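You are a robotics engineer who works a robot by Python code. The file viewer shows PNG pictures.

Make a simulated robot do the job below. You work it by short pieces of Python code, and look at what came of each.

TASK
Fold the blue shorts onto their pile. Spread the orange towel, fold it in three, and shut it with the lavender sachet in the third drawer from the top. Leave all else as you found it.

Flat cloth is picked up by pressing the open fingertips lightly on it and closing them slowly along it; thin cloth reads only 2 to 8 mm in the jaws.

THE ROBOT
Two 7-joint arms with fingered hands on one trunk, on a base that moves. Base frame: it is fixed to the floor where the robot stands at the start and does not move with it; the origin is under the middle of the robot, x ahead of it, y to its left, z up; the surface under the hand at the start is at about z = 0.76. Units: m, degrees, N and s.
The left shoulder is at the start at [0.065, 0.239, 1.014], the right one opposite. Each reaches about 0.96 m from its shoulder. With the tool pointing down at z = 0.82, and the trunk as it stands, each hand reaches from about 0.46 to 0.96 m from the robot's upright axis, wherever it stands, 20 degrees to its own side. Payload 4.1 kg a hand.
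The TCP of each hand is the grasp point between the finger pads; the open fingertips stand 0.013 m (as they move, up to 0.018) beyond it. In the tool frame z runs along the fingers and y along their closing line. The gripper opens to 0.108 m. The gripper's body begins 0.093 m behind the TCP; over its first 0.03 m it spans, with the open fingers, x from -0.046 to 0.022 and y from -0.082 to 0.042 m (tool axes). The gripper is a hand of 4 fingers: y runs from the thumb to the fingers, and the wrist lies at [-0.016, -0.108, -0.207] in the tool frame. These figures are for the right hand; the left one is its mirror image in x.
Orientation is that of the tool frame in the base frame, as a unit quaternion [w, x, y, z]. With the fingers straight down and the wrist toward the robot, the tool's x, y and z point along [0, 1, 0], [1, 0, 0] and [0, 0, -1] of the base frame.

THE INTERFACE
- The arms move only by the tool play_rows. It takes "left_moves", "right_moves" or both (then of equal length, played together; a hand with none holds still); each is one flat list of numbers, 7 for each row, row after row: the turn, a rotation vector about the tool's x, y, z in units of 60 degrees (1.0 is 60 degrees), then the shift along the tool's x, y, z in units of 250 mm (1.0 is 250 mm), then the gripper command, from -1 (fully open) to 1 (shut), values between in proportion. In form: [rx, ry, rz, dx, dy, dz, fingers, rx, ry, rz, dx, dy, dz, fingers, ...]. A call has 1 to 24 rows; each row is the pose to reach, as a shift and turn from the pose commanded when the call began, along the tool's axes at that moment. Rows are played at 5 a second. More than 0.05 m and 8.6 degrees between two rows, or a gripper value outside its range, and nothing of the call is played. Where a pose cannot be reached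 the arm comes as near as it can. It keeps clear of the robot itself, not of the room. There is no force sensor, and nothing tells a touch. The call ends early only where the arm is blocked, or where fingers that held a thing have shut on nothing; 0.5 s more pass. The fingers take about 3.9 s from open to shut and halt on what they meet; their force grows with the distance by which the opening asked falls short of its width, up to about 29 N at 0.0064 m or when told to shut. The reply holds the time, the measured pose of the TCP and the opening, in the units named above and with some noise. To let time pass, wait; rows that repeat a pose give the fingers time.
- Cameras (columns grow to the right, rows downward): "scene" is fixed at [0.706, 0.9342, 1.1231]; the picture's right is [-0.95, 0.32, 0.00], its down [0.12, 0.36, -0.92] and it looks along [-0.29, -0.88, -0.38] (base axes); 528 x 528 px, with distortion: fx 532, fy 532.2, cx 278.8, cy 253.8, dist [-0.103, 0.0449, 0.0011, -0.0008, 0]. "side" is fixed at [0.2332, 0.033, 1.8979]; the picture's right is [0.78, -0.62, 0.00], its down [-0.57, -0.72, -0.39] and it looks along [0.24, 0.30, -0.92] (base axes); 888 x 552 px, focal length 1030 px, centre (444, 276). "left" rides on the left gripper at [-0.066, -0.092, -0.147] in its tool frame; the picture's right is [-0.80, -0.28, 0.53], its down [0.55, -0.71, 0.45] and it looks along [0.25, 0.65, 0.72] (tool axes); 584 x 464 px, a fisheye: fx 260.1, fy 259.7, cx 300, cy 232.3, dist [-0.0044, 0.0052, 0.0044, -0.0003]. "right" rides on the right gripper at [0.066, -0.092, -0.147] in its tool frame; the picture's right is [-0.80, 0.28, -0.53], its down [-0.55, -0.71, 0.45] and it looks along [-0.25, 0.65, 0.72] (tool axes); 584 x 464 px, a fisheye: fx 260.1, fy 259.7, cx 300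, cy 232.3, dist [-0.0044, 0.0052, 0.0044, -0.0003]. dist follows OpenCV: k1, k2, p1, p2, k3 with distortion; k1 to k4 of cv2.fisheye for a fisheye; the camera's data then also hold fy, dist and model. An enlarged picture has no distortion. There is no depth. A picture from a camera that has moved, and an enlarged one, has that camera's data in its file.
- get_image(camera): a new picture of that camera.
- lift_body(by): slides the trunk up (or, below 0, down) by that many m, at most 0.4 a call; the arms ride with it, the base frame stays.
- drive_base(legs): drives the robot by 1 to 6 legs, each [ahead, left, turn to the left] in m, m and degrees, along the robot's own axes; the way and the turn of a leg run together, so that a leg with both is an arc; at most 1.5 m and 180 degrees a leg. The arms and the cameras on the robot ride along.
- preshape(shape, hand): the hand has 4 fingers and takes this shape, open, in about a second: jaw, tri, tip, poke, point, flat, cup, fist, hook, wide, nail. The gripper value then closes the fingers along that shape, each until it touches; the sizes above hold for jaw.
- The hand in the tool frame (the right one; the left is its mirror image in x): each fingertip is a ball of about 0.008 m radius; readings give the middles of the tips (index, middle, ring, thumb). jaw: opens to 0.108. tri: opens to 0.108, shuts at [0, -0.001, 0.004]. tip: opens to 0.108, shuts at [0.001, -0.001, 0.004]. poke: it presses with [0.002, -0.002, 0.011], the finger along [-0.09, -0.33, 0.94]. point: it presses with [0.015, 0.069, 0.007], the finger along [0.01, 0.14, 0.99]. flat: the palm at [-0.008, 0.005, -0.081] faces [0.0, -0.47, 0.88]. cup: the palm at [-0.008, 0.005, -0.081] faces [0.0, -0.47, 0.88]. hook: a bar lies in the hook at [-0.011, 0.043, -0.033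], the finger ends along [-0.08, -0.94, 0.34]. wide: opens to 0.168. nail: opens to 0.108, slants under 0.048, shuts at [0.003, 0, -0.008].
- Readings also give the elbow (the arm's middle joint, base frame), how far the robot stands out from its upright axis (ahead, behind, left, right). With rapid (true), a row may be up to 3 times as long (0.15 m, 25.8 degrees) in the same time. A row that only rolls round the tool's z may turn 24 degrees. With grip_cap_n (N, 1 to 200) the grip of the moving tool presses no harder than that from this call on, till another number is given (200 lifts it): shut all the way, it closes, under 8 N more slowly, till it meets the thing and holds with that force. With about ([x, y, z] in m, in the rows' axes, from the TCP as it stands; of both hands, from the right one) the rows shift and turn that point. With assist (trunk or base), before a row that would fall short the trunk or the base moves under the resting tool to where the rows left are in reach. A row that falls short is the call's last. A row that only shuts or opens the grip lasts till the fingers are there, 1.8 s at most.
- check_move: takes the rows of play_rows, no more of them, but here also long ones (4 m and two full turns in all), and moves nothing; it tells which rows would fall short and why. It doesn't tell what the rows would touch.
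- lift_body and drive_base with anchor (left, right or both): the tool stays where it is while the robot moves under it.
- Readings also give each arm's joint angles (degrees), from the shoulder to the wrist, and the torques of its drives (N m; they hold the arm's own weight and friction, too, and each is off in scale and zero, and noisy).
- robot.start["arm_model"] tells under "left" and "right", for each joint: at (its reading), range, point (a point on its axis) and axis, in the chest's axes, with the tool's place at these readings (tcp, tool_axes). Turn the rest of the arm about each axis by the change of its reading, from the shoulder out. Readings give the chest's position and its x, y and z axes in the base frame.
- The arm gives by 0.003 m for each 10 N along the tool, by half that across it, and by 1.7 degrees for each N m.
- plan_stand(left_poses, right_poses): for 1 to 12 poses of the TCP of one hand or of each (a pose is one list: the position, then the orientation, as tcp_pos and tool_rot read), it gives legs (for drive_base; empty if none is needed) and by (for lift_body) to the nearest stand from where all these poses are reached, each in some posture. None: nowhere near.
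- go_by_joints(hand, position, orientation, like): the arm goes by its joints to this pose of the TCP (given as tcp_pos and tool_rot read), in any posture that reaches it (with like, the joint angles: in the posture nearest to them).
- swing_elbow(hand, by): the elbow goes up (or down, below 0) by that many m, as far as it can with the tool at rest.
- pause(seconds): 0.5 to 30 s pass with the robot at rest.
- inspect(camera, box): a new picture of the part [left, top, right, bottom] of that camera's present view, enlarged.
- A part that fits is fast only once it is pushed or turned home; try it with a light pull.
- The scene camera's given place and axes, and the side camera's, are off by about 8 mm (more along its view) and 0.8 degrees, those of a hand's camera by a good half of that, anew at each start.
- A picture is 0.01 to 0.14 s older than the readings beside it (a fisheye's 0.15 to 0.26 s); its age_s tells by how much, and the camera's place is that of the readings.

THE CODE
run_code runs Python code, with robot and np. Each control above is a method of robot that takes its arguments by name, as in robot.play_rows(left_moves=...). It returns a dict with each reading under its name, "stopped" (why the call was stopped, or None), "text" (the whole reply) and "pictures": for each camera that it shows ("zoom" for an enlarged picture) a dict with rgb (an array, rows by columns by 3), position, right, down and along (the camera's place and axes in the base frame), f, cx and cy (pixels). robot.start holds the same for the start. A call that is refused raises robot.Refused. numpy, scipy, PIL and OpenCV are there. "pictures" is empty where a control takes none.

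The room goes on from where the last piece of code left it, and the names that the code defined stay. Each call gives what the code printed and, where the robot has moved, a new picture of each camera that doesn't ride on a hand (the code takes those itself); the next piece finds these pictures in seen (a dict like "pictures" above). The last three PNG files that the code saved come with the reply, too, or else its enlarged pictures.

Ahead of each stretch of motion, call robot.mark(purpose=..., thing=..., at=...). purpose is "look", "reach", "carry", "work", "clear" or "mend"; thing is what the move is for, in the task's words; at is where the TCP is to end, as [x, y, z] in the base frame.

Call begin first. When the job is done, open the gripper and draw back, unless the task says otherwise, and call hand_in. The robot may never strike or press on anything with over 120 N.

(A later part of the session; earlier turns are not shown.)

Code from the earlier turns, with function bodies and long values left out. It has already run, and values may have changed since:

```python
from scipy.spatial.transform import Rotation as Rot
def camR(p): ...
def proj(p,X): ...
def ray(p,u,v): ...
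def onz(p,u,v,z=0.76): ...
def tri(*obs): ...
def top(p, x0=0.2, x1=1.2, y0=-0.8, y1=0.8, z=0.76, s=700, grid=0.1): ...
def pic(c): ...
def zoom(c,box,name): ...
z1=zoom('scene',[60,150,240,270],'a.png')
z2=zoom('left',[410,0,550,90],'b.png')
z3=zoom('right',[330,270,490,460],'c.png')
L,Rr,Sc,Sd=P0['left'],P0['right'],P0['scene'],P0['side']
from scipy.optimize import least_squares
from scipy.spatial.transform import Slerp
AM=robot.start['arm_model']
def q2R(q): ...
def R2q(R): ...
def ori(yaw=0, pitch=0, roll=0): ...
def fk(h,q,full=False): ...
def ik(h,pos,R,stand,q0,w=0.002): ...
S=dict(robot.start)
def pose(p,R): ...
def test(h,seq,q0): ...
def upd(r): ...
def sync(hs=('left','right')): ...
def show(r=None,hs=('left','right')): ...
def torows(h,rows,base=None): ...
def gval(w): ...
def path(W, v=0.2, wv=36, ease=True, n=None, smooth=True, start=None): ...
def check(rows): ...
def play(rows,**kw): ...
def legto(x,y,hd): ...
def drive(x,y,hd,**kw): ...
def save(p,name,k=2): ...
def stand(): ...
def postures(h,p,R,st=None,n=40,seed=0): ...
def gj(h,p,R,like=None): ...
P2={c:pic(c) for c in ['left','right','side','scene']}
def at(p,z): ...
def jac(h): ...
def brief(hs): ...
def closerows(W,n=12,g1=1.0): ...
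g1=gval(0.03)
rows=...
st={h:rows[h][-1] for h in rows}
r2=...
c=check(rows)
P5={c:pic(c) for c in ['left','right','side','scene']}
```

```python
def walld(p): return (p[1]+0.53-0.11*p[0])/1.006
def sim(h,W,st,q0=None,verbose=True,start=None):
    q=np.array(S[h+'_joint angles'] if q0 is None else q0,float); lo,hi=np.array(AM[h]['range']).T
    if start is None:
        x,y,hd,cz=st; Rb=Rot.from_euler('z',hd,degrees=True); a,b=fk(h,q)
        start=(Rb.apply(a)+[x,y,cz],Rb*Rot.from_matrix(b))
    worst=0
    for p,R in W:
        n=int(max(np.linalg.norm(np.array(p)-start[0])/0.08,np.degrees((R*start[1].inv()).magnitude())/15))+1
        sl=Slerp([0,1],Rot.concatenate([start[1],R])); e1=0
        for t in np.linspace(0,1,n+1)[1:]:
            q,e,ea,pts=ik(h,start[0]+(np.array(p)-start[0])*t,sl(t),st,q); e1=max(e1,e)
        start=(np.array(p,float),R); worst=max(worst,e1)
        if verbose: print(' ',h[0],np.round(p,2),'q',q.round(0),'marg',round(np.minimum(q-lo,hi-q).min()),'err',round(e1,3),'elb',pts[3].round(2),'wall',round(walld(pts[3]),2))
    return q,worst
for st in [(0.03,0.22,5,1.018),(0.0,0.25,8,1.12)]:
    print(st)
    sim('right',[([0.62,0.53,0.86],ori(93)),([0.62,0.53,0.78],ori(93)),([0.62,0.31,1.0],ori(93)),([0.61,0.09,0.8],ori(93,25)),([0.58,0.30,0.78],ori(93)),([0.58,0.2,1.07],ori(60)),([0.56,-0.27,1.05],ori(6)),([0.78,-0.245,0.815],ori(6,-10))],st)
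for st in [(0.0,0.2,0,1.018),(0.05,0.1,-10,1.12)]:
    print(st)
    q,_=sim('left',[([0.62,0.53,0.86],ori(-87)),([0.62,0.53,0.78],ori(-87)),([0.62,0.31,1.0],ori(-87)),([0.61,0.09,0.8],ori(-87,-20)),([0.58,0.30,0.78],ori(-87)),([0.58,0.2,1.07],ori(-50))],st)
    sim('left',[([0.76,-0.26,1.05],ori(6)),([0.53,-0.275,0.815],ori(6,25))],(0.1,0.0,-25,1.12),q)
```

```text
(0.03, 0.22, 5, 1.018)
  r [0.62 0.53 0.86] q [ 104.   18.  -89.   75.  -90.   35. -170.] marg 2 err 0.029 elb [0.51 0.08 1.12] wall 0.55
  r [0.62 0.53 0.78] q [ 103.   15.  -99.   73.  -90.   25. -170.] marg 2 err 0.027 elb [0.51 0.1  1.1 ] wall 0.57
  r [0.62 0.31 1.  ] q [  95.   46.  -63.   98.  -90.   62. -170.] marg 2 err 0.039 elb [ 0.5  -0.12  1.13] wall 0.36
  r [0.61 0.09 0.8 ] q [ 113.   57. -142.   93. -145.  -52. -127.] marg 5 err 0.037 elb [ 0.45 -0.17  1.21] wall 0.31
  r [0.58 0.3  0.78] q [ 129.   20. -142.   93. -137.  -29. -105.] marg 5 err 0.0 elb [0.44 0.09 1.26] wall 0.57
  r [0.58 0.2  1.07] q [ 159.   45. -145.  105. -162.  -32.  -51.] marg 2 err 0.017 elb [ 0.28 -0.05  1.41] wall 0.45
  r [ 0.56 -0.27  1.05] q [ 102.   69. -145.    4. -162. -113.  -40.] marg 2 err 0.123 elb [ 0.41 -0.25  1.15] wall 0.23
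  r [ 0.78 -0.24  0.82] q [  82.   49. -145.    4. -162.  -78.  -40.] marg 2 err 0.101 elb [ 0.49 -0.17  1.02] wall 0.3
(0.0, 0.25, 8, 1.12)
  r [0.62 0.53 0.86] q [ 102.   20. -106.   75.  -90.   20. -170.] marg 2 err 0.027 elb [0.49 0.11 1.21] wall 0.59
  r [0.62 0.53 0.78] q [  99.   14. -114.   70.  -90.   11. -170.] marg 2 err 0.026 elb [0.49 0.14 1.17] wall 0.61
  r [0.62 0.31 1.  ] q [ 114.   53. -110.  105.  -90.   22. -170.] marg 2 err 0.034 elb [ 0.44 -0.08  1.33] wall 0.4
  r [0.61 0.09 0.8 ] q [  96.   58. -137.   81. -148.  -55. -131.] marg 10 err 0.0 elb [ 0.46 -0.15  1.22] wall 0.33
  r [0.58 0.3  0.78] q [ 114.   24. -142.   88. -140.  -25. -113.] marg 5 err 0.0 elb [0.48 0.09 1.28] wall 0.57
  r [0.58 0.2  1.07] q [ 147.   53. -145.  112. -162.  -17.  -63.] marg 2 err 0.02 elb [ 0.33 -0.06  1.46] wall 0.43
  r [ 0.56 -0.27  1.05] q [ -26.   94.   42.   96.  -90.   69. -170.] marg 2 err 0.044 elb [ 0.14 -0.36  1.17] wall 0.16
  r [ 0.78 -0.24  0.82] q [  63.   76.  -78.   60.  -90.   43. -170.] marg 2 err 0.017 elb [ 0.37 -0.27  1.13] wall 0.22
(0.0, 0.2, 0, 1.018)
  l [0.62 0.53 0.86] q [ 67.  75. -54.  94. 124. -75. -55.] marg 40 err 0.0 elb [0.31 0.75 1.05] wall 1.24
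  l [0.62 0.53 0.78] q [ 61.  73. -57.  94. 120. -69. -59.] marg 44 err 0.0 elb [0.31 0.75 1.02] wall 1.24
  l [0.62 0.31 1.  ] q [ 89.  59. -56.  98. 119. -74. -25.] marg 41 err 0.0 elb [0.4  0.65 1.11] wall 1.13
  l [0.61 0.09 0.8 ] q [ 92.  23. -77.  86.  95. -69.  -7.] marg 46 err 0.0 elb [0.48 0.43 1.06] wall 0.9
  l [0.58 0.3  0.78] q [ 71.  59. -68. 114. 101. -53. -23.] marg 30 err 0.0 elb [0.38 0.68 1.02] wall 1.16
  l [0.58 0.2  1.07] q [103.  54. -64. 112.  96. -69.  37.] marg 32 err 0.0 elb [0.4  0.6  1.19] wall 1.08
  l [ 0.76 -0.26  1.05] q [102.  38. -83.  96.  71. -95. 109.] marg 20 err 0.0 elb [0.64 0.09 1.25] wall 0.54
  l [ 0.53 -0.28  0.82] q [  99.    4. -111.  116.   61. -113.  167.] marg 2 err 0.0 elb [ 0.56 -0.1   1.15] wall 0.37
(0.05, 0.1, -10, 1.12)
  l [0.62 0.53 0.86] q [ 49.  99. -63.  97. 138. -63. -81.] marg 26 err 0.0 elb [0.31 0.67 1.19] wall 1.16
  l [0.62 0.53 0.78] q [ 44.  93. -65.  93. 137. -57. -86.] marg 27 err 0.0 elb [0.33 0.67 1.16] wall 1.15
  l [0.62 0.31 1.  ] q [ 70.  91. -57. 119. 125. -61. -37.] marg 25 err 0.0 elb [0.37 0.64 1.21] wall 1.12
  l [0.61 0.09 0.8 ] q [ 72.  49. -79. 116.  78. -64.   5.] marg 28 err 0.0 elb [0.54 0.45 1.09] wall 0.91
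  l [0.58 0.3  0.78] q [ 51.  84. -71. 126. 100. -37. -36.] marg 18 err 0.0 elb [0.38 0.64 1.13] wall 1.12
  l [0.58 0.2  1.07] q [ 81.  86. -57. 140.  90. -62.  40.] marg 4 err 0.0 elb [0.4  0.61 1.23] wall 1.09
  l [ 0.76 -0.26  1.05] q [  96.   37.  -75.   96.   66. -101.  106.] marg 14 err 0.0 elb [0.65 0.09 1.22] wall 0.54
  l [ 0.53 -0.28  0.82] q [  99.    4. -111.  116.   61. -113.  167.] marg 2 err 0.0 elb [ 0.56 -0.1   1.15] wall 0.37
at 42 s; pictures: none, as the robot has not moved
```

```python
for st in [(0.0,0.22,3,1.018),(0.02,0.25,5,1.018),(0.0,0.22,3,1.12)]:
    print(st)
    sim('right',[([0.58,-0.1,0.95],ori(-30)),([0.58,0.30,0.86],ori(-87)),([0.58,0.30,0.78],ori(-87,5)),([0.58,0.2,1.07],ori(-70)),([0.76,-0.25,1.05],ori(6)),([0.53,-0.275,0.815],ori(6,15))],st)
    sim('left',[([0.62,0.53,0.86],ori(-87)),([0.62,0.53,0.78],ori(-87)),([0.62,0.31,1.0],ori(-87)),([0.61,0.09,0.8],ori(-87,-20))],st)
```

```text
(0.0, 0.22, 3, 1.018)
  r [ 0.58 -0.1   0.95] q [  80.   85.  -57.  113. -108.   94. -103.] marg 21 err 0.0 elb [ 0.29 -0.33  1.12] wall 0.16
  r [0.58 0.3  0.86] q [107.  14. -93.  61. -83. 113. -28.] marg 2 err 0.0 elb [0.46 0.1  1.13] wall 0.57
  r [0.58 0.3  0.78] q [102.   7. -97.  56. -86. 111. -27.] marg 4 err 0.0 elb [0.46 0.12 1.08] wall 0.6
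  r [0.58 0.2  1.07] q [128.  35. -98.  74. -77. 113. -55.] marg 2 err 0.0 elb [ 0.4  -0.01  1.29] wall 0.47
  r [ 0.76 -0.25  1.05] q [  90.   81.  -70.   63.  -90.   68. -170.] marg 2 err 0.017 elb [ 0.32 -0.31  1.15] wall 0.18
  r [ 0.53 -0.28  0.82] q [  87.  117. -112.  111.  -89.   11. -170.] marg 2 err 0.01 elb [ 0.09 -0.38  1.14] wall 0.14
  l [0.62 0.53 0.86] q [ 70.  69. -55.  93. 121. -75. -52.] marg 40 err 0.0 elb [0.31 0.76 1.05] wall 1.25
  l [0.62 0.53 0.78] q [ 64.  67. -58.  94. 117. -69. -56.] marg 46 err 0.0 elb [0.31 0.76 1.01] wall 1.25
  l [0.62 0.31 1.  ] q [ 91.  52. -57.  95. 118. -74. -25.] marg 41 err 0.0 elb [0.4  0.66 1.12] wall 1.13
  l [0.61 0.09 0.8 ] q [ 94.  15. -78.  79.  97. -69.  -9.] marg 38 err 0.0 elb [0.46 0.42 1.06] wall 0.9
(0.02, 0.25, 5, 1.018)
  r [ 0.58 -0.1   0.95] q [  76.   94.  -55.  116. -106.   90. -105.] marg 25 err 0.0 elb [ 0.27 -0.32  1.13] wall 0.18
  r [0.58 0.3  0.86] q [105.  22. -92.  73. -82. 113. -21.] marg 2 err 0.0 elb [0.5  0.09 1.14] wall 0.56
  r [0.58 0.3  0.78] q [100.  16. -97.  69. -86. 111. -20.] marg 4 err 0.0 elb [0.5  0.12 1.09] wall 0.59
  r [0.58 0.2  1.07] q [128.  43. -98.  83. -76. 113. -51.] marg 2 err 0.0 elb [ 0.42 -0.02  1.3 ] wall 0.47
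  r [ 0.76 -0.25  1.05] q [  87.   88.  -67.   67.  -90.   68. -170.] marg 2 err 0.019 elb [ 0.32 -0.3   1.14] wall 0.2
  r [ 0.53 -0.28  0.82] q [  74.  123. -104.  112.  -90.    8. -170.] marg 2 err 0.013 elb [ 0.09 -0.34  1.15] wall 0.18
  l [0.62 0.53 0.86] q [ 72.  67. -57.  99. 120. -72. -47.] marg 43 err 0.0 elb [0.33 0.79 1.05] wall 1.28
  l [0.62 0.53 0.78] q [ 66.  65. -60.  99. 115. -66. -51.] marg 45 err 0.0 elb [0.32 0.79 1.01] wall 1.28
  l [0.62 0.31 1.  ] q [ 93.  48. -58.  97. 116. -72. -21.] marg 43 err 0.0 elb [0.42 0.67 1.12] wall 1.15
  l [0.61 0.09 0.8 ] q [ 96.  10. -78.  76.  97. -68.  -8.] marg 33 err 0.0 elb [0.47 0.43 1.06] wall 0.9
(0.0, 0.22, 3, 1.12)
  r [ 0.58 -0.1   0.95] q [  70.   83.  -60.  117. -118.   87.  -96.] marg 27 err 0.0 elb [ 0.3  -0.34  1.19] wall 0.16
  r [0.58 0.3  0.86] q [ 94.  10. -86.  59. -97. 113. -25.] marg 2 err 0.0 elb [0.47 0.09 1.14] wall 0.57
  r [0.58 0.3  0.78] q [  89.    2.  -92.   50. -101.  111.  -27.] marg 4 err 0.0 elb [0.46 0.13 1.09] wall 0.6
  r [0.58 0.2  1.07] q [114.  34. -89.  82. -86. 113. -44.] marg 2 err 0.0 elb [ 0.45 -0.02  1.32] wall 0.46
  r [ 0.76 -0.25  1.05] q [  80.   81.  -69.   68.  -90.   59. -170.] marg 2 err 0.012 elb [ 0.31 -0.32  1.21] wall 0.17
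  r [ 0.53 -0.28  0.82] q [ -13.  101.  -14.  106. -121.   11. -140.] marg 32 err 0.006 elb [ 0.12 -0.39  1.18] wall 0.12
  l [0.62 0.53 0.86] q [ 64.  66. -60.  93. 118. -67. -58.] marg 46 err 0.0 elb [0.31 0.76 1.11] wall 1.25
  l [0.62 0.53 0.78] q [ 58.  62. -63.  89. 114. -62. -62.] marg 50 err 0.0 elb [0.32 0.75 1.07] wall 1.24
  l [0.62 0.31 1.  ] q [ 83.  52. -62. 101. 112. -65. -26.] marg 43 err 0.0 elb [0.4  0.67 1.17] wall 1.15
  l [0.61 0.09 0.8 ] q [ 86.  12. -83.  76.  90. -63. -10.] marg 35 err 0.0 elb [0.46 0.42 1.1 ] wall 0.89
at 42 s; pictures: none, as the robot has not moved
```

```python
def ikm(h,pos,R,st,q0,wm=0.03):
    # IK that also keeps off the joint limits
    x,y,hd,cz=st
    Rb=Rot.from_euler('z',hd,degrees=True).as_matrix(); pc=np.array([x,y,cz])+Rb@np.array([0.004,-0.003,0])
    p=Rb.T@(np.array(pos)-pc)+np.array([-0.003,0.012*0,-0.004]); Rt=Rb.T@R.as_matrix()
    lo,hi=np.array(AM[h]['range']).T; q0=np.clip(q0,lo+1.1,hi-1.1)
    def f(q):
        a,b=fk(h,q); m=np.minimum(q-lo,hi-q)
        return np.r_[(a-p)*10,Rot.from_matrix(b@Rt.T).as_rotvec()*2,0.002*np.radians(q-q0),wm*np.exp(-m/12)]
    s=least_squares(f,q0,bounds=(lo+1,hi-1),x_scale=50); a,b,pts=fk(h,s.x,True)
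    return s.x,np.linalg.norm(a-p),np.degrees(np.linalg.norm(Rot.from_matrix(b@Rt.T).as_rotvec())),[Rb@k+pc for k in pts]
def simm(h,W,st,q0):
    q=np.array(q0,float); lo,hi=np.array(AM[h]['range']).T; prev=None
    for p,R in W:
        if prev is None: seq=[(p,R)]
        else:
            n=int(max(np.linalg.norm(np.array(p)-prev[0])/0.1,np.degrees((R*prev[1].inv()).magnitude())/20))+1
            sl=Slerp([0,1],Rot.concatenate([prev[1],R])); seq=[(prev[0]+(np.array(p)-prev[0])*t,sl(t)) for t in np.linspace(0,1,n+1)[1:]]
        for a,b in seq: q,e,ea,pts=ikm(h,a,b,st,q)
        prev=(np.array(p,float),R)
        print(' ',h[0],np.round(p,2),'q',q.round(0),'marg',round(np.minimum(q-lo,hi-q).min()),'err',round(e,3),'elb',pts[3].round(2),'wall',round(walld(pts[3]),2))
    return q
for st in [(0.02,0.25,0,1.018),(0.02,0.25,0,1.15),(0.04,0.28,-5,1.15)]:
    print(st)
    simm('right',[([0.58,0.30,0.86],ori(-87)),([0.58,0.30,0.78],ori(-87,5)),([0.58,0.2,1.07],ori(-70)),([0.76,-0.25,1.05],ori(6)),([0.53,-0.275,0.815],ori(6,15))],st,[105,20,-100,70,95,-100,150])
```

```text
(0.02, 0.25, 0, 1.018)
  r [0.58 0.3  0.86] q [ 139.    4. -128.   90.  141.  -75.  157.] marg 15 err 0.0 elb [0.36 0.22 1.27] wall 0.71
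  r [0.58 0.3  0.78] q [ 133.   -5. -132.   86.  140.  -73.  160.] marg 12 err 0.0 elb [0.37 0.26 1.21] wall 0.74
  r [0.58 0.2  1.07] q [ 146.   36. -115.  103.  124.  -91.  141.] marg 24 err 0.0 elb [0.32 0.04 1.37] wall 0.53
  r [ 0.76 -0.25  1.05] q [101.  79. -88.  73. 104. -63.   9.] marg 52 err 0.0 elb [ 0.31 -0.26  1.18] wall 0.23
  r [ 0.53 -0.28  0.82] q [  90.  116. -128.  114.  -22.   -1.  117.] marg 19 err 0.0 elb [ 0.08 -0.34  1.14] wall 0.18
(0.02, 0.25, 0, 1.15)
  r [0.58 0.3  0.86] q [ 129.   -6. -134.   87.  139.  -64.  162.] marg 10 err 0.0 elb [0.39 0.26 1.32] wall 0.74
  r [0.58 0.3  0.78] q [ 118.  -13. -137.   78.  134.  -68.  166.] marg 6 err 0.0 elb [0.4  0.27 1.24] wall 0.75
  r [0.58 0.2  1.07] q [ 141.   29. -122.  113.  119.  -75.  152.] marg 20 err 0.0 elb [0.36 0.07 1.47] wall 0.56
  r [ 0.76 -0.25  1.05] q [ 86.  81. -86.  83.  96. -49.  16.] marg 61 err 0.0 elb [ 0.31 -0.29  1.26] wall 0.21
  r [ 0.53 -0.28  0.82] q [-15.  90. -26. 107. -13.  -8.  97.] marg 37 err 0.0 elb [ 0.08 -0.36  1.14] wall 0.16
(0.04, 0.28, -5, 1.15)
  r [0.58 0.3  0.86] q [ 133.   -9. -133.   91.  139.  -60.  162.] marg 10 err 0.0 elb [0.39 0.28 1.33] wall 0.76
  r [0.58 0.3  0.78] q [ 122.  -16. -136.   82.  133.  -65.  167.] marg 5 err 0.0 elb [0.41 0.29 1.25] wall 0.77
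  r [0.58 0.2  1.07] q [ 142.   28. -121.  115.  117.  -73.  152.] marg 20 err 0.0 elb [0.35 0.08 1.48] wall 0.57
  r [ 0.76 -0.25  1.05] q [ 86.  76. -83.  79.  98. -50.  11.] marg 64 err 0.0 elb [ 0.31 -0.27  1.26] wall 0.23
  r [ 0.53 -0.28  0.82] q [ -5.  89. -34. 107.   3.  -7.  79.] marg 37 err 0.0 elb [ 0.07 -0.34  1.13] wall 0.19
at 42 s; pictures: none, as the robot has not moved
```

```python
def sweep(h,q1,q0=None,st=None,n=9):
    x,y,hd,cz=st or stand(); Rb=Rot.from_euler('z',hd,degrees=True); q0=np.array(S[h+'_joint angles'] if q0 is None else q0)
    for t in np.linspace(0,1,n):
        a,b,pts=fk(h,q0+(np.array(q1)-q0)*t,True)
        print(round(t,2),'tcp',(Rb.apply(a)+[x,y,cz]).round(2),'wrist',(Rb.apply(pts[5])+[x,y,cz]).round(2),'elb',(Rb.apply(pts[3])+[x,y,cz]).round(2))
show(hs=['right'])
q,e,ea,pts=ikm('right',[0.50,-0.08,1.02],ori(10),stand(),[90,70,-80,110,70,-75,70]);print(q.round(0),e,pts[3])
sweep('right',q); qpark=q
```

```text
t 42.4 stopped None base [-0.1019, 0.2536, 1.8] chest [-0.0981, 0.2533, 1.019]
  right [0.4299 0.0688 0.879 ] cmd [0.43 0.07 0.88] dang 0.35 w 0.0567 q [72.8, 79.0, -56.5, 128.6, -113.5, 69.6, -120.0] elb [0.207, -0.295, 1.083]
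    tips [[0.0084, 0.0364, 0.0032], [-0.0094, 0.0365, 0.0047], [-0.0271, 0.0381, 0.001], [-0.0037, -0.0371, 0.0034]] tq [13.61, 6.2, 9.4, 0.07, -0.06, -0.39, 0.27]
[ 72.  92. -49. 122.  86. -72.  44.] 3.9919106872039174e-06 [ 0.12838065 -0.3141717   1.1310914 ]
0.0 tcp [0.42 0.08 0.88] wrist [0.3  0.04 1.08] elb [ 0.2  -0.28  1.09]
0.12 tcp [0.36 0.18 0.94] wrist [0.29 0.03 1.11] elb [ 0.19 -0.28  1.1 ]
0.25 tcp [0.34 0.23 1.06] wrist [0.3  0.02 1.15] elb [ 0.18 -0.29  1.1 ]
0.38 tcp [0.38 0.23 1.19] wrist [0.31 0.   1.18] elb [ 0.17 -0.29  1.11]
0.5 tcp [0.46 0.16 1.27] wrist [ 0.32 -0.02  1.21] elb [ 0.16 -0.3   1.11]
0.62 tcp [0.54 0.07 1.26] wrist [ 0.34 -0.04  1.23] elb [ 0.15 -0.3   1.12]
0.75 tcp [ 0.58 -0.01  1.19] wrist [ 0.36 -0.07  1.24] elb [ 0.14 -0.31  1.12]
0.88 tcp [ 0.57 -0.06  1.1 ] wrist [ 0.38 -0.09  1.23] elb [ 0.13 -0.31  1.13]
1.0 tcp [ 0.49 -0.08  1.02] wrist [ 0.39 -0.11  1.22] elb [ 0.12 -0.31  1.13]
at 42 s; pictures: none, as the robot has not moved
```

```python
robot.mark(purpose='clear',thing='blue shorts',at=[0.50,-0.08,1.02])
gj('right',[0.50,-0.08,1.02],ori(10),qpark); show(hs=['right'])
robot.mark(purpose='reach',thing='blue shorts, waistband',at=[0.625,0.522,0.78])
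drive(0.01,0.24,0); show()
g2=gval(0.065)
rows=path({'left':[([0.625,0.525,0.865],ori(-60,4),g2),([0.625,0.522,0.815],ori(-87,4),g2)]})
c=check(rows)
if 'short' not in c['text']:
    play(rows); brief(['left'])
    P6={c:pic(c) for c in ['left','right']};save(P6['right'],'a.png')
    top(P6['left'],x0=0.48,x1=0.78,y0=0.35,y1=0.65,z=0.772,s=2000,grid=0.025).save('b.png')
```

```text
t 47.5 stopped None base [-0.1019, 0.2536, 1.8] chest [-0.0982, 0.253, 1.0184]
  right [ 0.4999 -0.08    1.02  ] cmd [ 0.4999 -0.08    1.02  ] dang 0.0 w 0.057 q [72.5, 90.5, -46.3, 122.4, 86.1, -75.1, 45.7] elb [0.14, -0.324, 1.117]
    tips [[0.0074, 0.0372, 0.0043], [-0.0098, 0.0378, 0.0044], [-0.0271, 0.0381, 0.001], [-0.0043, -0.0376, 0.0029]] tq [13.81, 7.28, 9.52, -1.51, -1.46, 0.69, 0.19]
t 49.4 stopped None base [0.0121, 0.2375, 0.0] chest [0.0143, 0.2393, 1.0185]
  left [0.6309 0.4945 0.8813] cmd [0.6309 0.4945 0.8813] dang 0.0 w 0.0571 q [64.9, 80.0, -66.0, 133.8, 41.3, -63.6, 76.1] elb [0.287, 0.81, 1.052]
    tips [[-0.0093, 0.037, 0.0045], [0.0097, 0.0377, 0.0041], [0.0275, 0.0379, -0.0004], [0.004, -0.037, 0.003]] tq [14.79, 14.21, 9.54, 0.61, -1.92, 0.4, 0.28]
  right [ 0.6019 -0.1128  1.0204] cmd [ 0.6019 -0.1128  1.0204] dang 0.0 w 0.057 q [72.5, 90.5, -46.3, 122.3, 86.1, -75.1, 45.5] elb [0.235, -0.345, 1.117]
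    tips [[0.0074, 0.0372, 0.0043], [-0.0098, 0.0378, 0.0044], [-0.0271, 0.0381, 0.001], [-0.0043, -0.0376, 0.0029]] tq [13.08, 7.0, 10.0, -1.24, -1.57, 0.8, 0.16]
14 rows: every row is in reach
left fingertips at the last pose, as now bent (base frame): [[0.618, 0.485, 0.813], [0.637, 0.485, 0.813], [0.655, 0.486, 0.817], [0.627, 0.559, 0.809]]
l cmd [0.625 0.522 0.815] d [ 0.1 -0.1 -0.4] ang [ 0.1 -0.  -0. ] w 0.0658 tipz [3.7, 3.6, 0.3, 3.7] tipy [39.8, 40.0, 40.1, -39.9] tq [17.66, 16.59, 10.05, 0.31, -0.32, 0.72, 0.29]
at 52 s; pictures: scene, side, a.png, b.png
```

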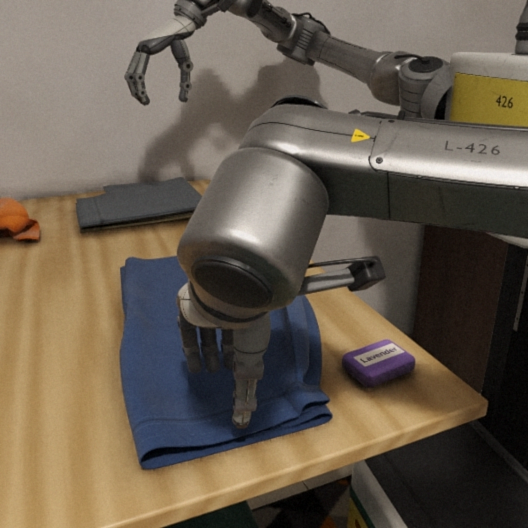

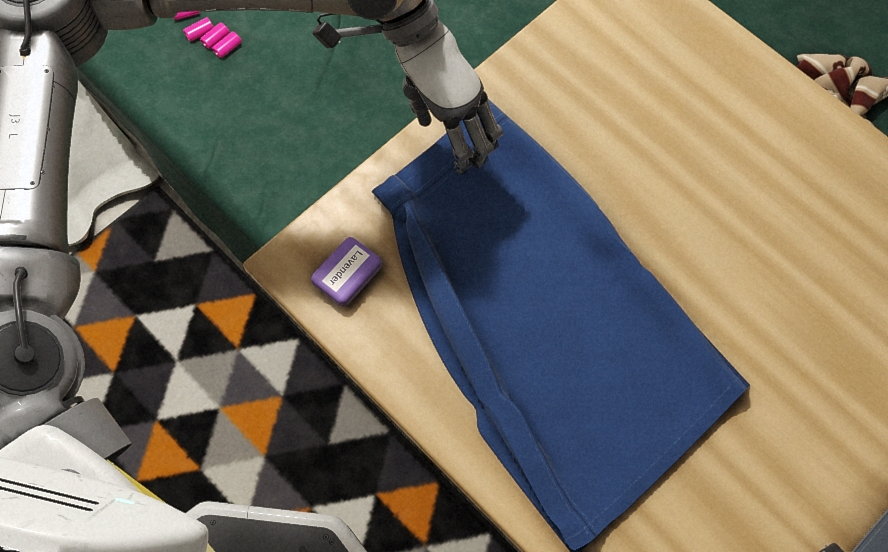

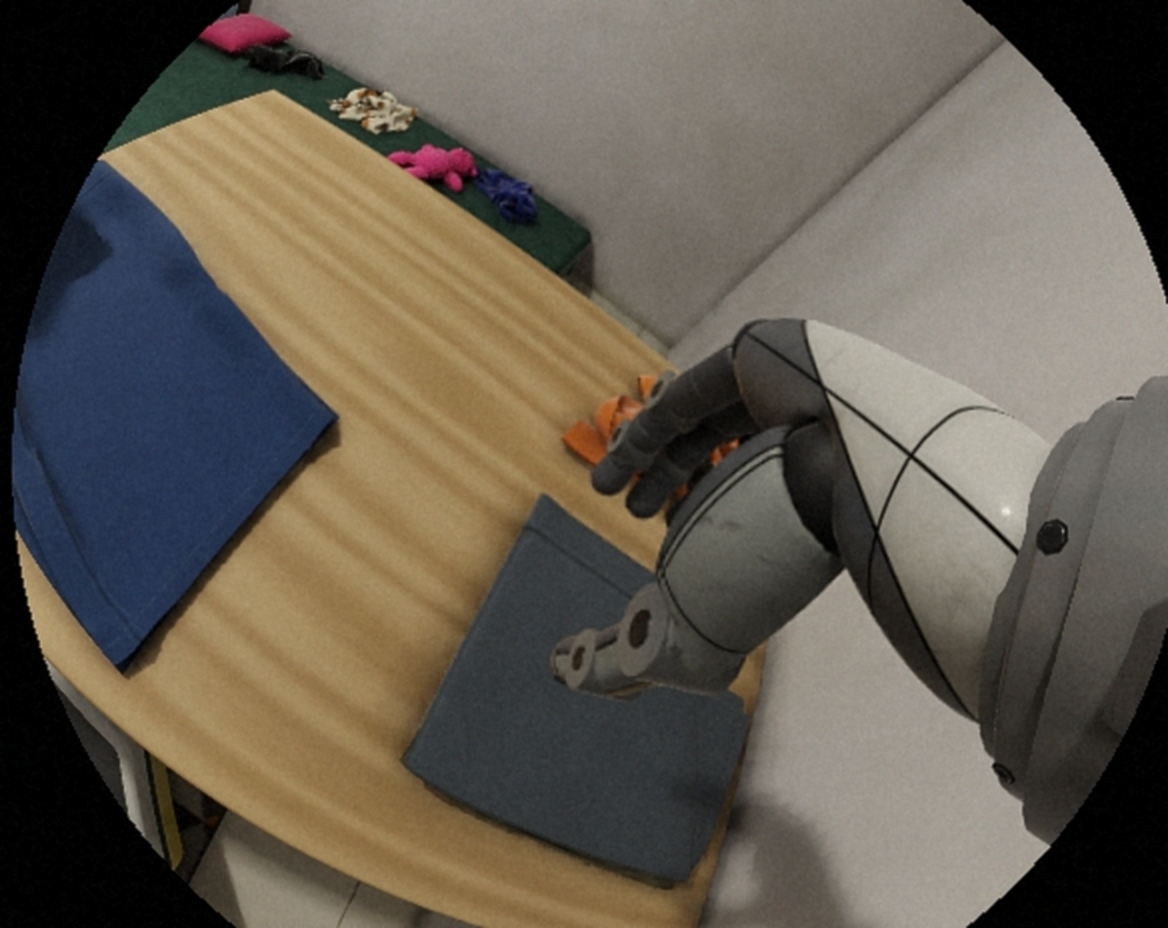

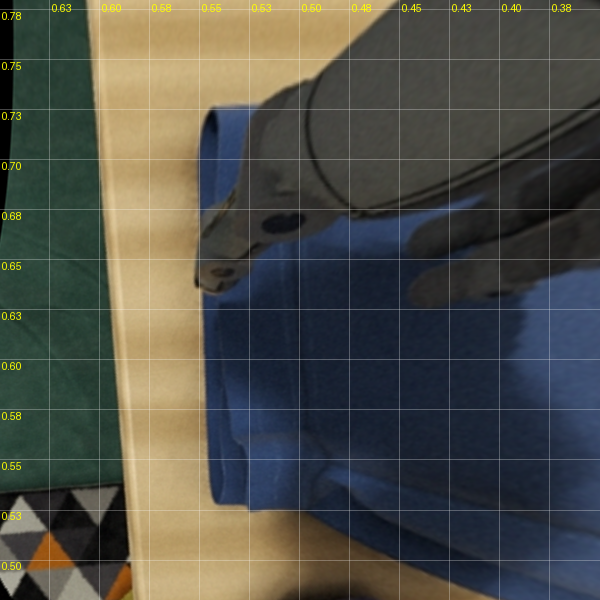

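```python
rows=path({'left':[([0.625,0.521,0.7745],ori(-87,4),g2)]},v=0.06)
play(rows); brief(['left'])
zoom('scene',[170,360,310,480],'a.png')
robot.mark(purpose='work',thing='blue shorts: pinch the waistband',at=[0.625,0.515,0.774])
rows={'left':[(np.array([0.625,0.521-0.0005*(i+1),0.7745-0.0001*i]),ori(-87,4),g2+(gval(0.028)-g2)*(i+1)/8) for i in range(8)]}
play(rows); brief(['left'])
zoom('scene',[170,360,310,480],'b.png');zoom('left',[240,200,400,360],'c.png')
```

```text
l cmd [0.625  0.521  0.7745] d [0.  0.  1.2] ang [ 0.3 -0.1  0.1] w 0.0648 tipz [3.7, 3.6, 0.3, 3.7] tipy [39.8, 40.0, 40.1, -39.9] tq [16.32, 14.95, 8.99, 0.69, -0.28, 0.46, 0.25]
l cmd [0.625  0.517  0.7738] d [-0.3  0.   1.8] ang [-0.  -0.1  0.1] w 0.0188 tipz [2.8, 3.2, 1.3, -1.7] tipy [14.5, 16.2, 15.1, -4.1] tq [16.11, 16.38, 8.34, 0.25, -0.69, 0.18, 0.26]
at 58 s; pictures: scene, side, a.png, b.png, c.png
```

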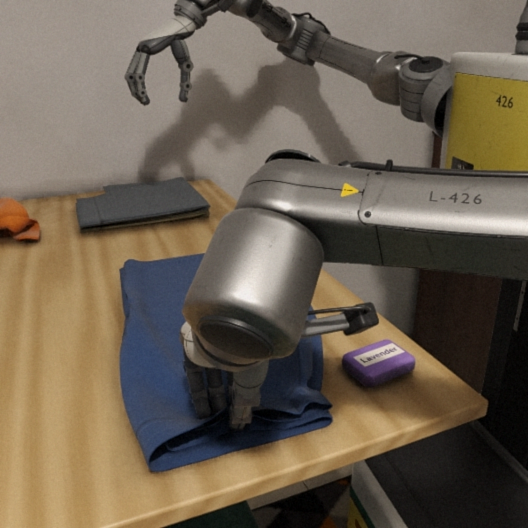

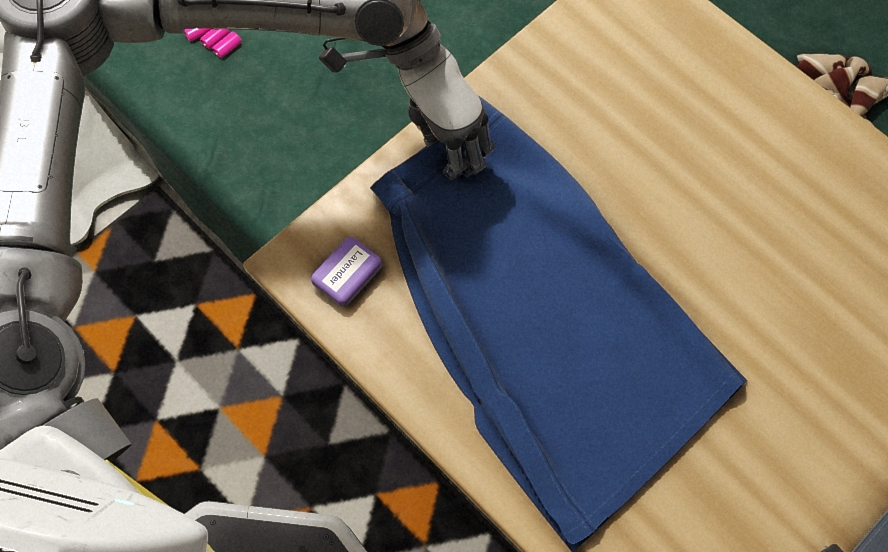

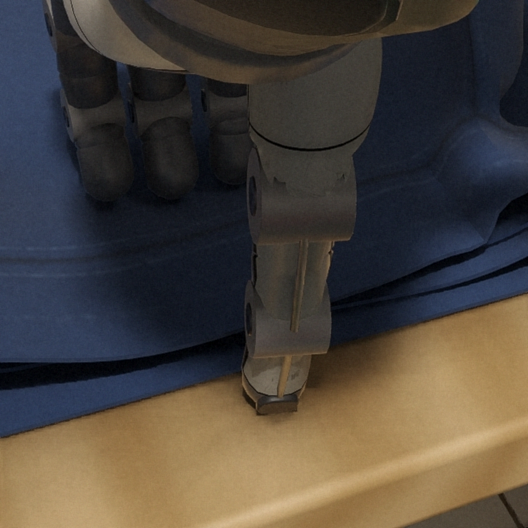

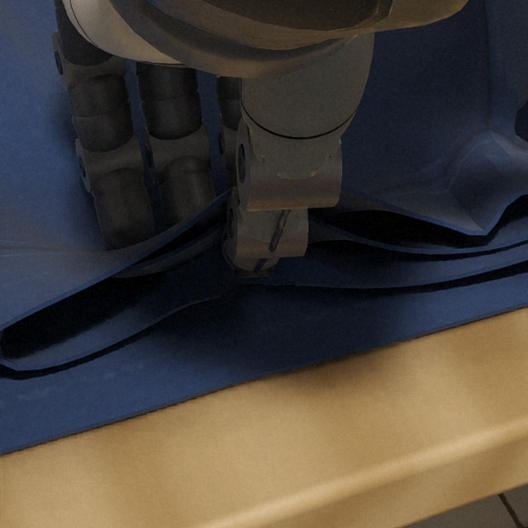

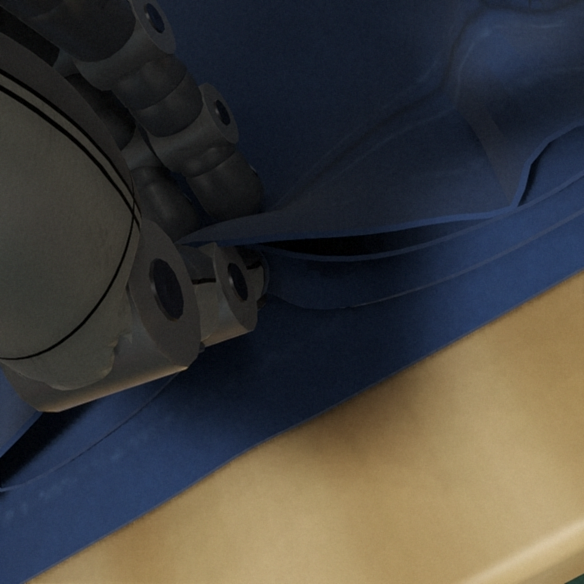

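```python
play(closerows({'left':None},n=5)); brief(['left'])
zoom('left',[240,200,400,360],'a.png')
robot.mark(purpose='work',thing='blue shorts: fold waistband onto hem',at=[0.62,0.10,0.80])
rows=path({'left':[([0.625,0.505,0.81],ori(-87,2),1),([0.625,0.45,0.885],ori(-87,0),1)]},v=0.1)
play(rows); brief(['left'])
zoom('scene',[100,260,350,500],'b.png');save(pic('left'),'c.png')
```

```text
l cmd [0.625  0.517  0.7738] d [-0.6 -0.5  2.4] ang [-0.1 -0.  -0. ] w 0.008 tipz [4.4, 3.6, -0.1, -0.8] tipy [12.3, 11.8, 9.0, -1.9] tq [15.13, 15.8, 8.19, -0.1, -1.03, 0.18, 0.17]
l cmd [0.625 0.45  0.885] d [ 0.4 -0.3 -0.6] ang [ 0.2  0.2 -0. ] w 0.0041 tipz [4.8, 2.8, 1.1, 0.4] tipy [14.1, 10.0, 6.1, -1.2] tq [18.51, 12.95, 10.71, -0.68, -0.48, 0.93, 0.28]
at 64 s; pictures: scene, side, a.png, b.png, c.png
```

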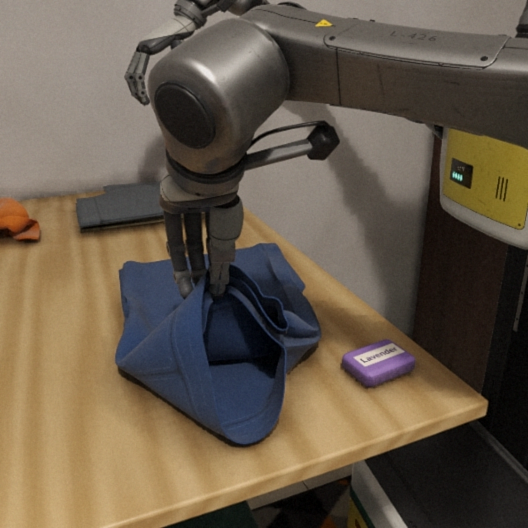

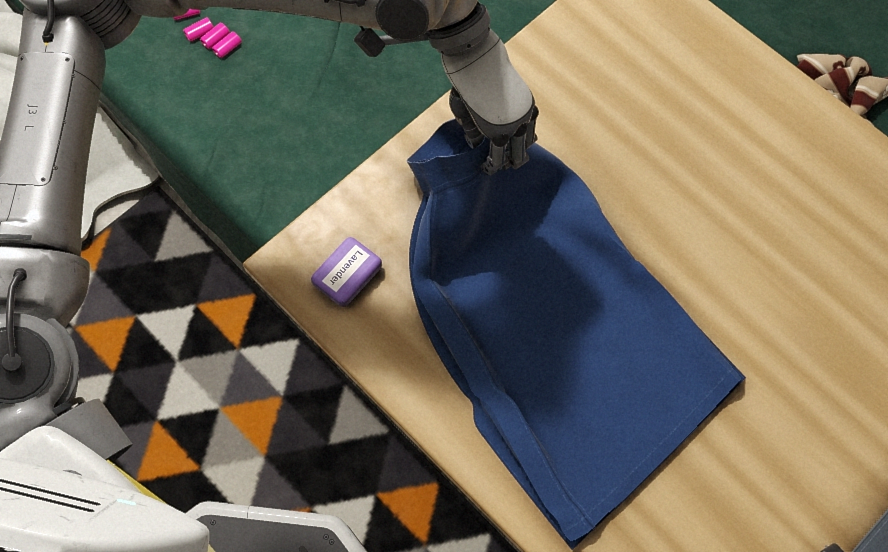

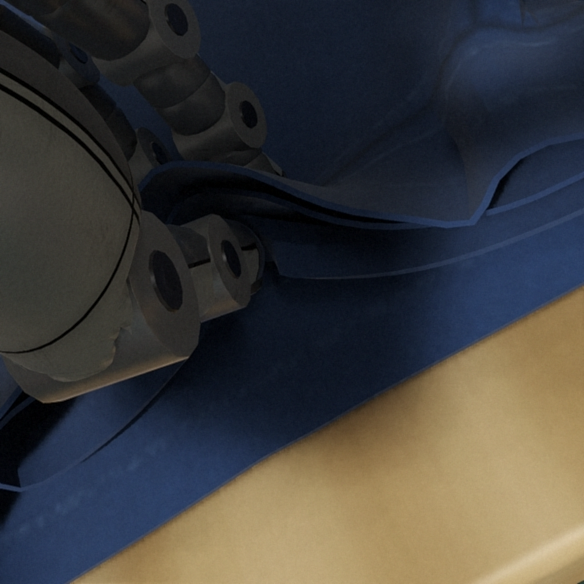

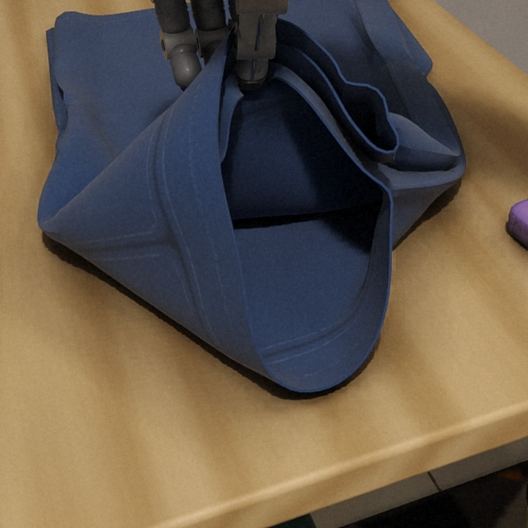

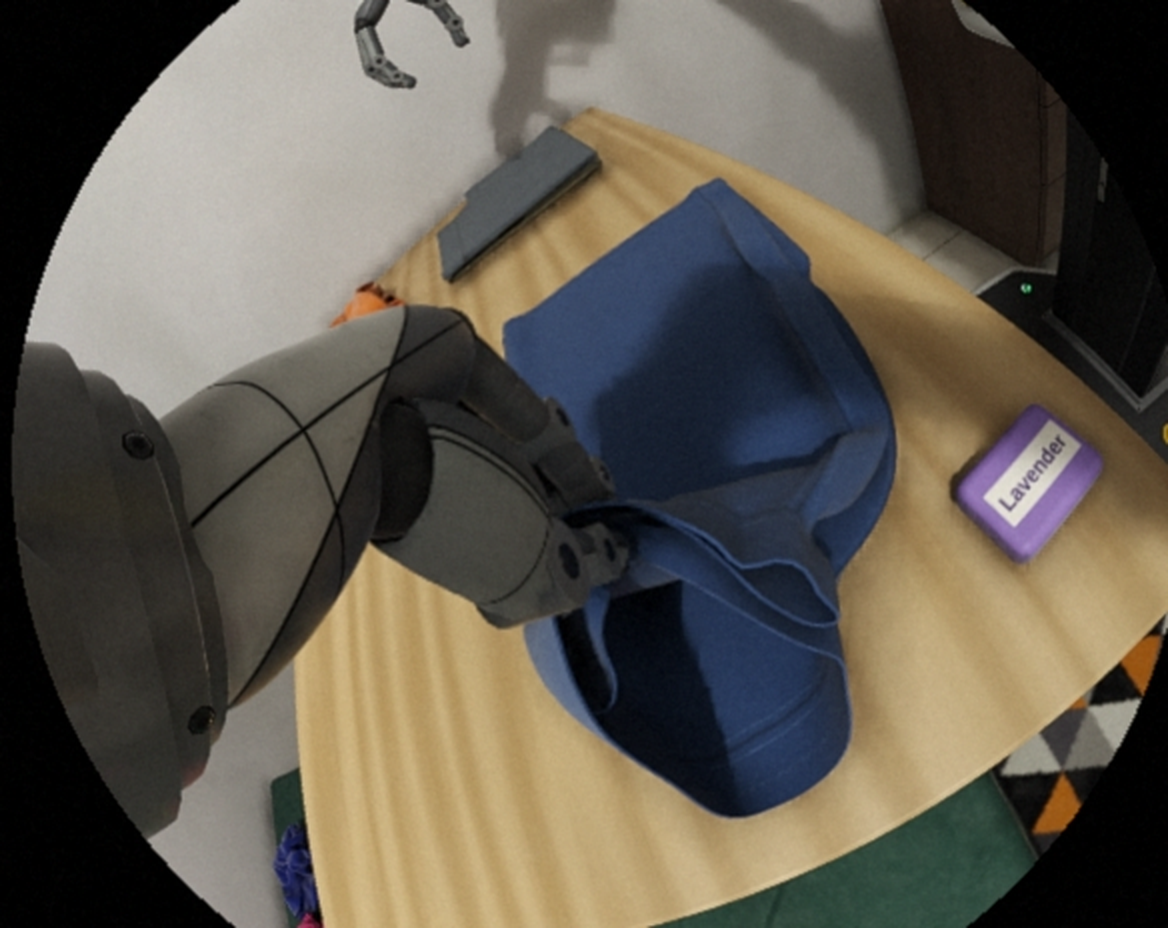

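```python
rows=path({'left':[([0.625,0.39,0.95],ori(-87,0),1),([0.625,0.31,0.985],ori(-87,-4),1),([0.622,0.235,0.965],ori(-87,-10),1)]},v=0.12)
c=check(rows)
if 'short' not in c['text']:
    play(rows); brief(['left'])
    zoom('scene',[90,150,350,430],'b.png');save(pic('left'),'c.png');save(pic('right'),'a.png')
```

```text
13 rows: every row is in reach
left fingertips at the last pose, as now bent (base frame): [[0.616, 0.223, 0.957], [0.633, 0.227, 0.959], [0.65, 0.232, 0.963], [0.62, 0.236, 0.965]]
l cmd [0.622 0.235 0.965] d [ 0.5 -0.3 -0.7] ang [-0.1 -0.2  0.1] w 0.0027 tipz [5.6, 3.6, 0.9, 0.4] tipy [13.8, 10.3, 4.1, -1.2] tq [20.53, 11.75, 10.58, -0.61, -0.96, 0.99, 0.28]
at 69 s; pictures: scene, side, b.png, c.png, a.png
```

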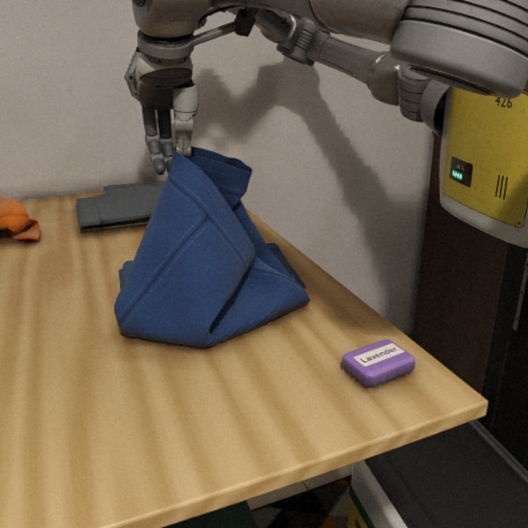

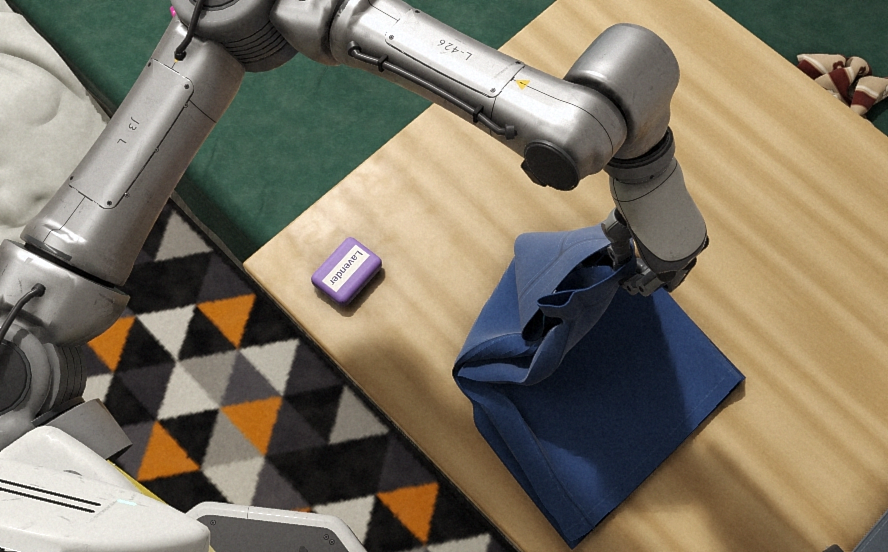

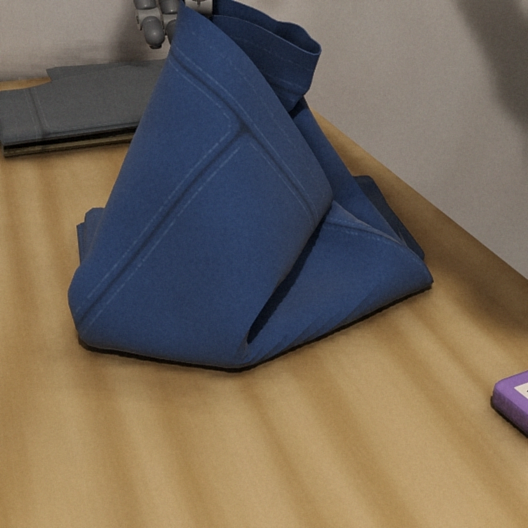

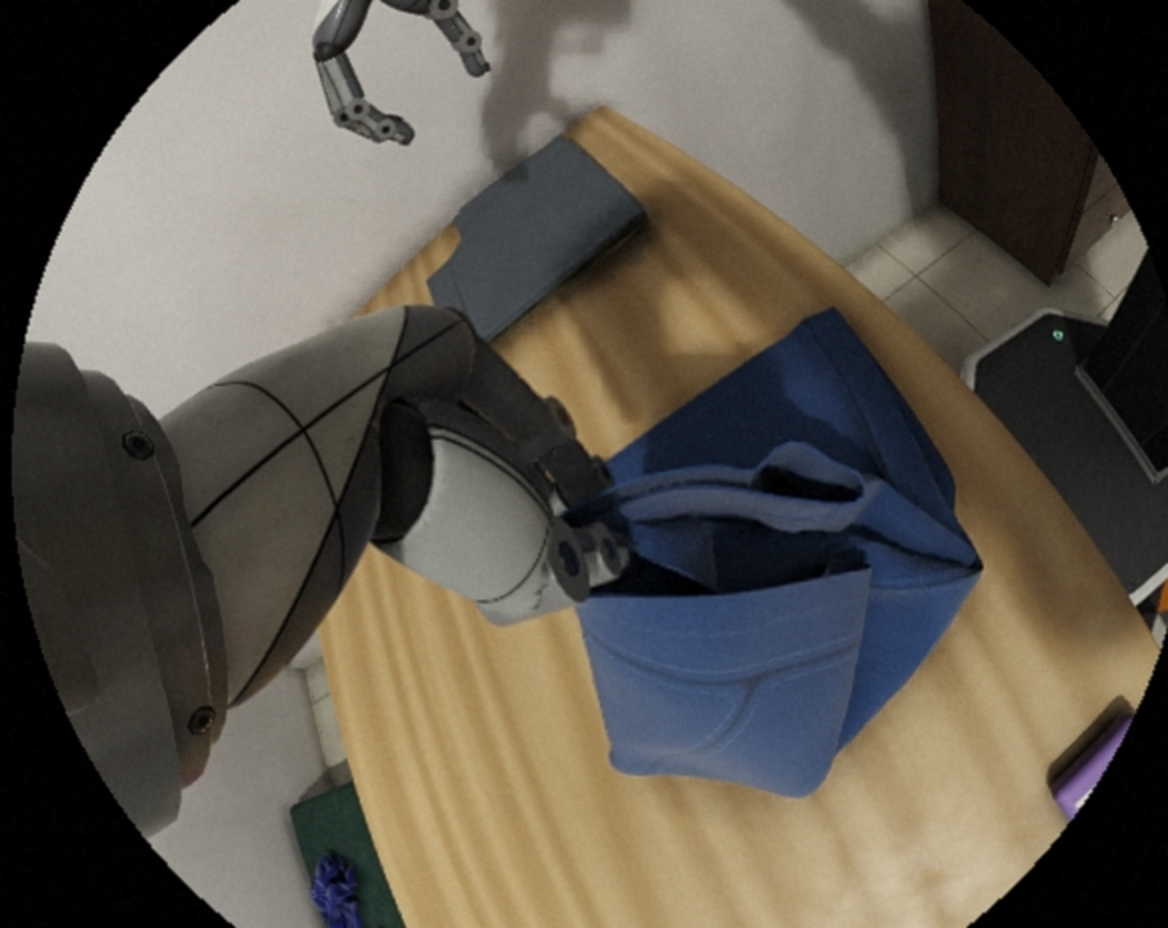

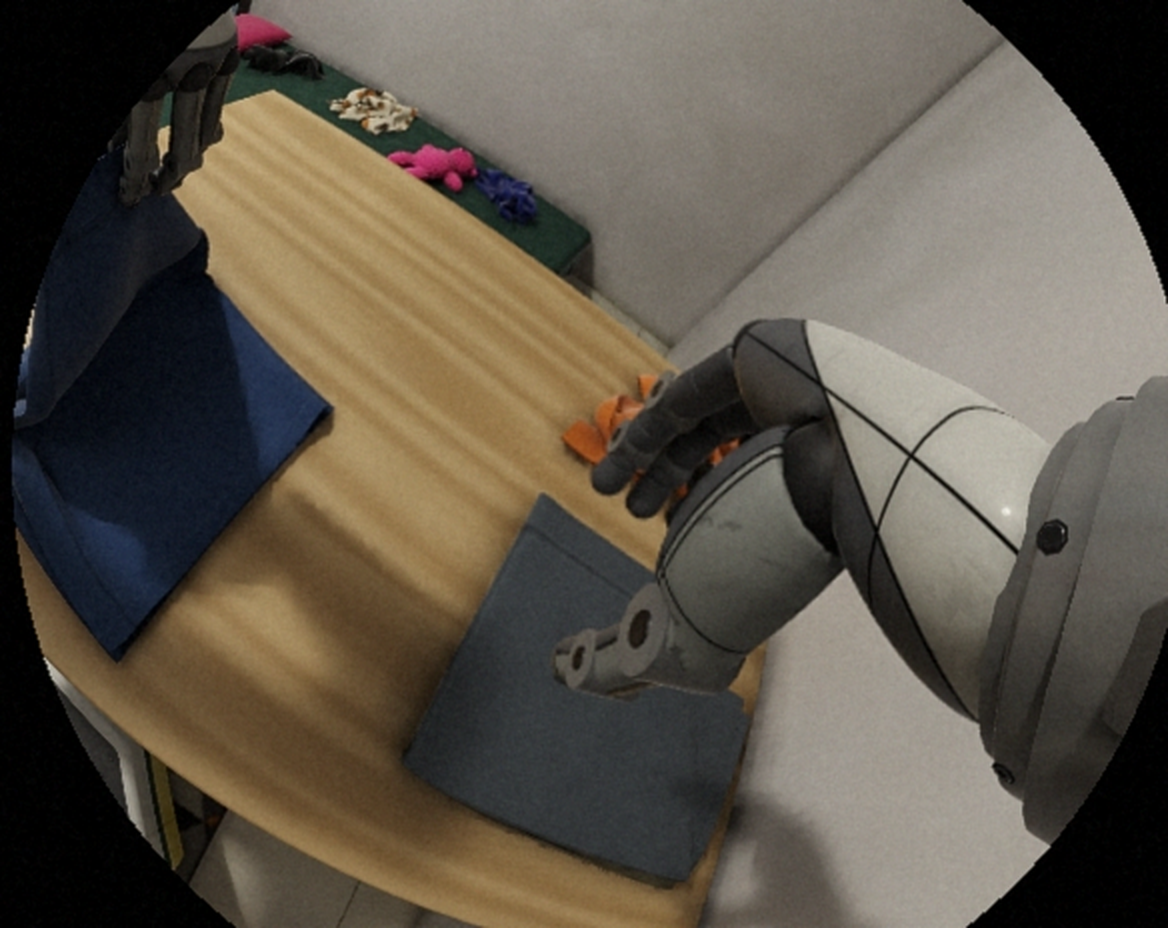

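```python
rows=path({'left':[([0.620,0.165,0.90],ori(-87,-16),1),([0.618,0.12,0.84],ori(-87,-24),1),([0.617,0.10,0.805],ori(-87,-30),1)]},v=0.1)
c=check(rows)
if 'short' not in c['text']:
    play(rows); brief(['left'])
    zoom('scene',[90,180,330,400],'b.png');save(pic('left'),'c.png');zoom('side',[430,220,780,552],'a.png')
```

```text
13 rows: every row is in reach
left fingertips at the last pose, as now bent (base frame): [[0.608, 0.091, 0.794], [0.628, 0.095, 0.797], [0.645, 0.099, 0.802], [0.615, 0.101, 0.805]]
l cmd [0.617 0.1   0.805] d [-0.   0.  -0.4] ang [-0.1  0.1  0.1] w 0.002 tipz [4.7, 4.4, 1.2, 1.1] tipy [12.8, 8.6, 4.2, -1.7] tq [21.57, 13.23, 9.51, -0.01, -0.95, 0.32, 0.21]
at 73 s; pictures: scene, side, b.png, c.png, a.png
```

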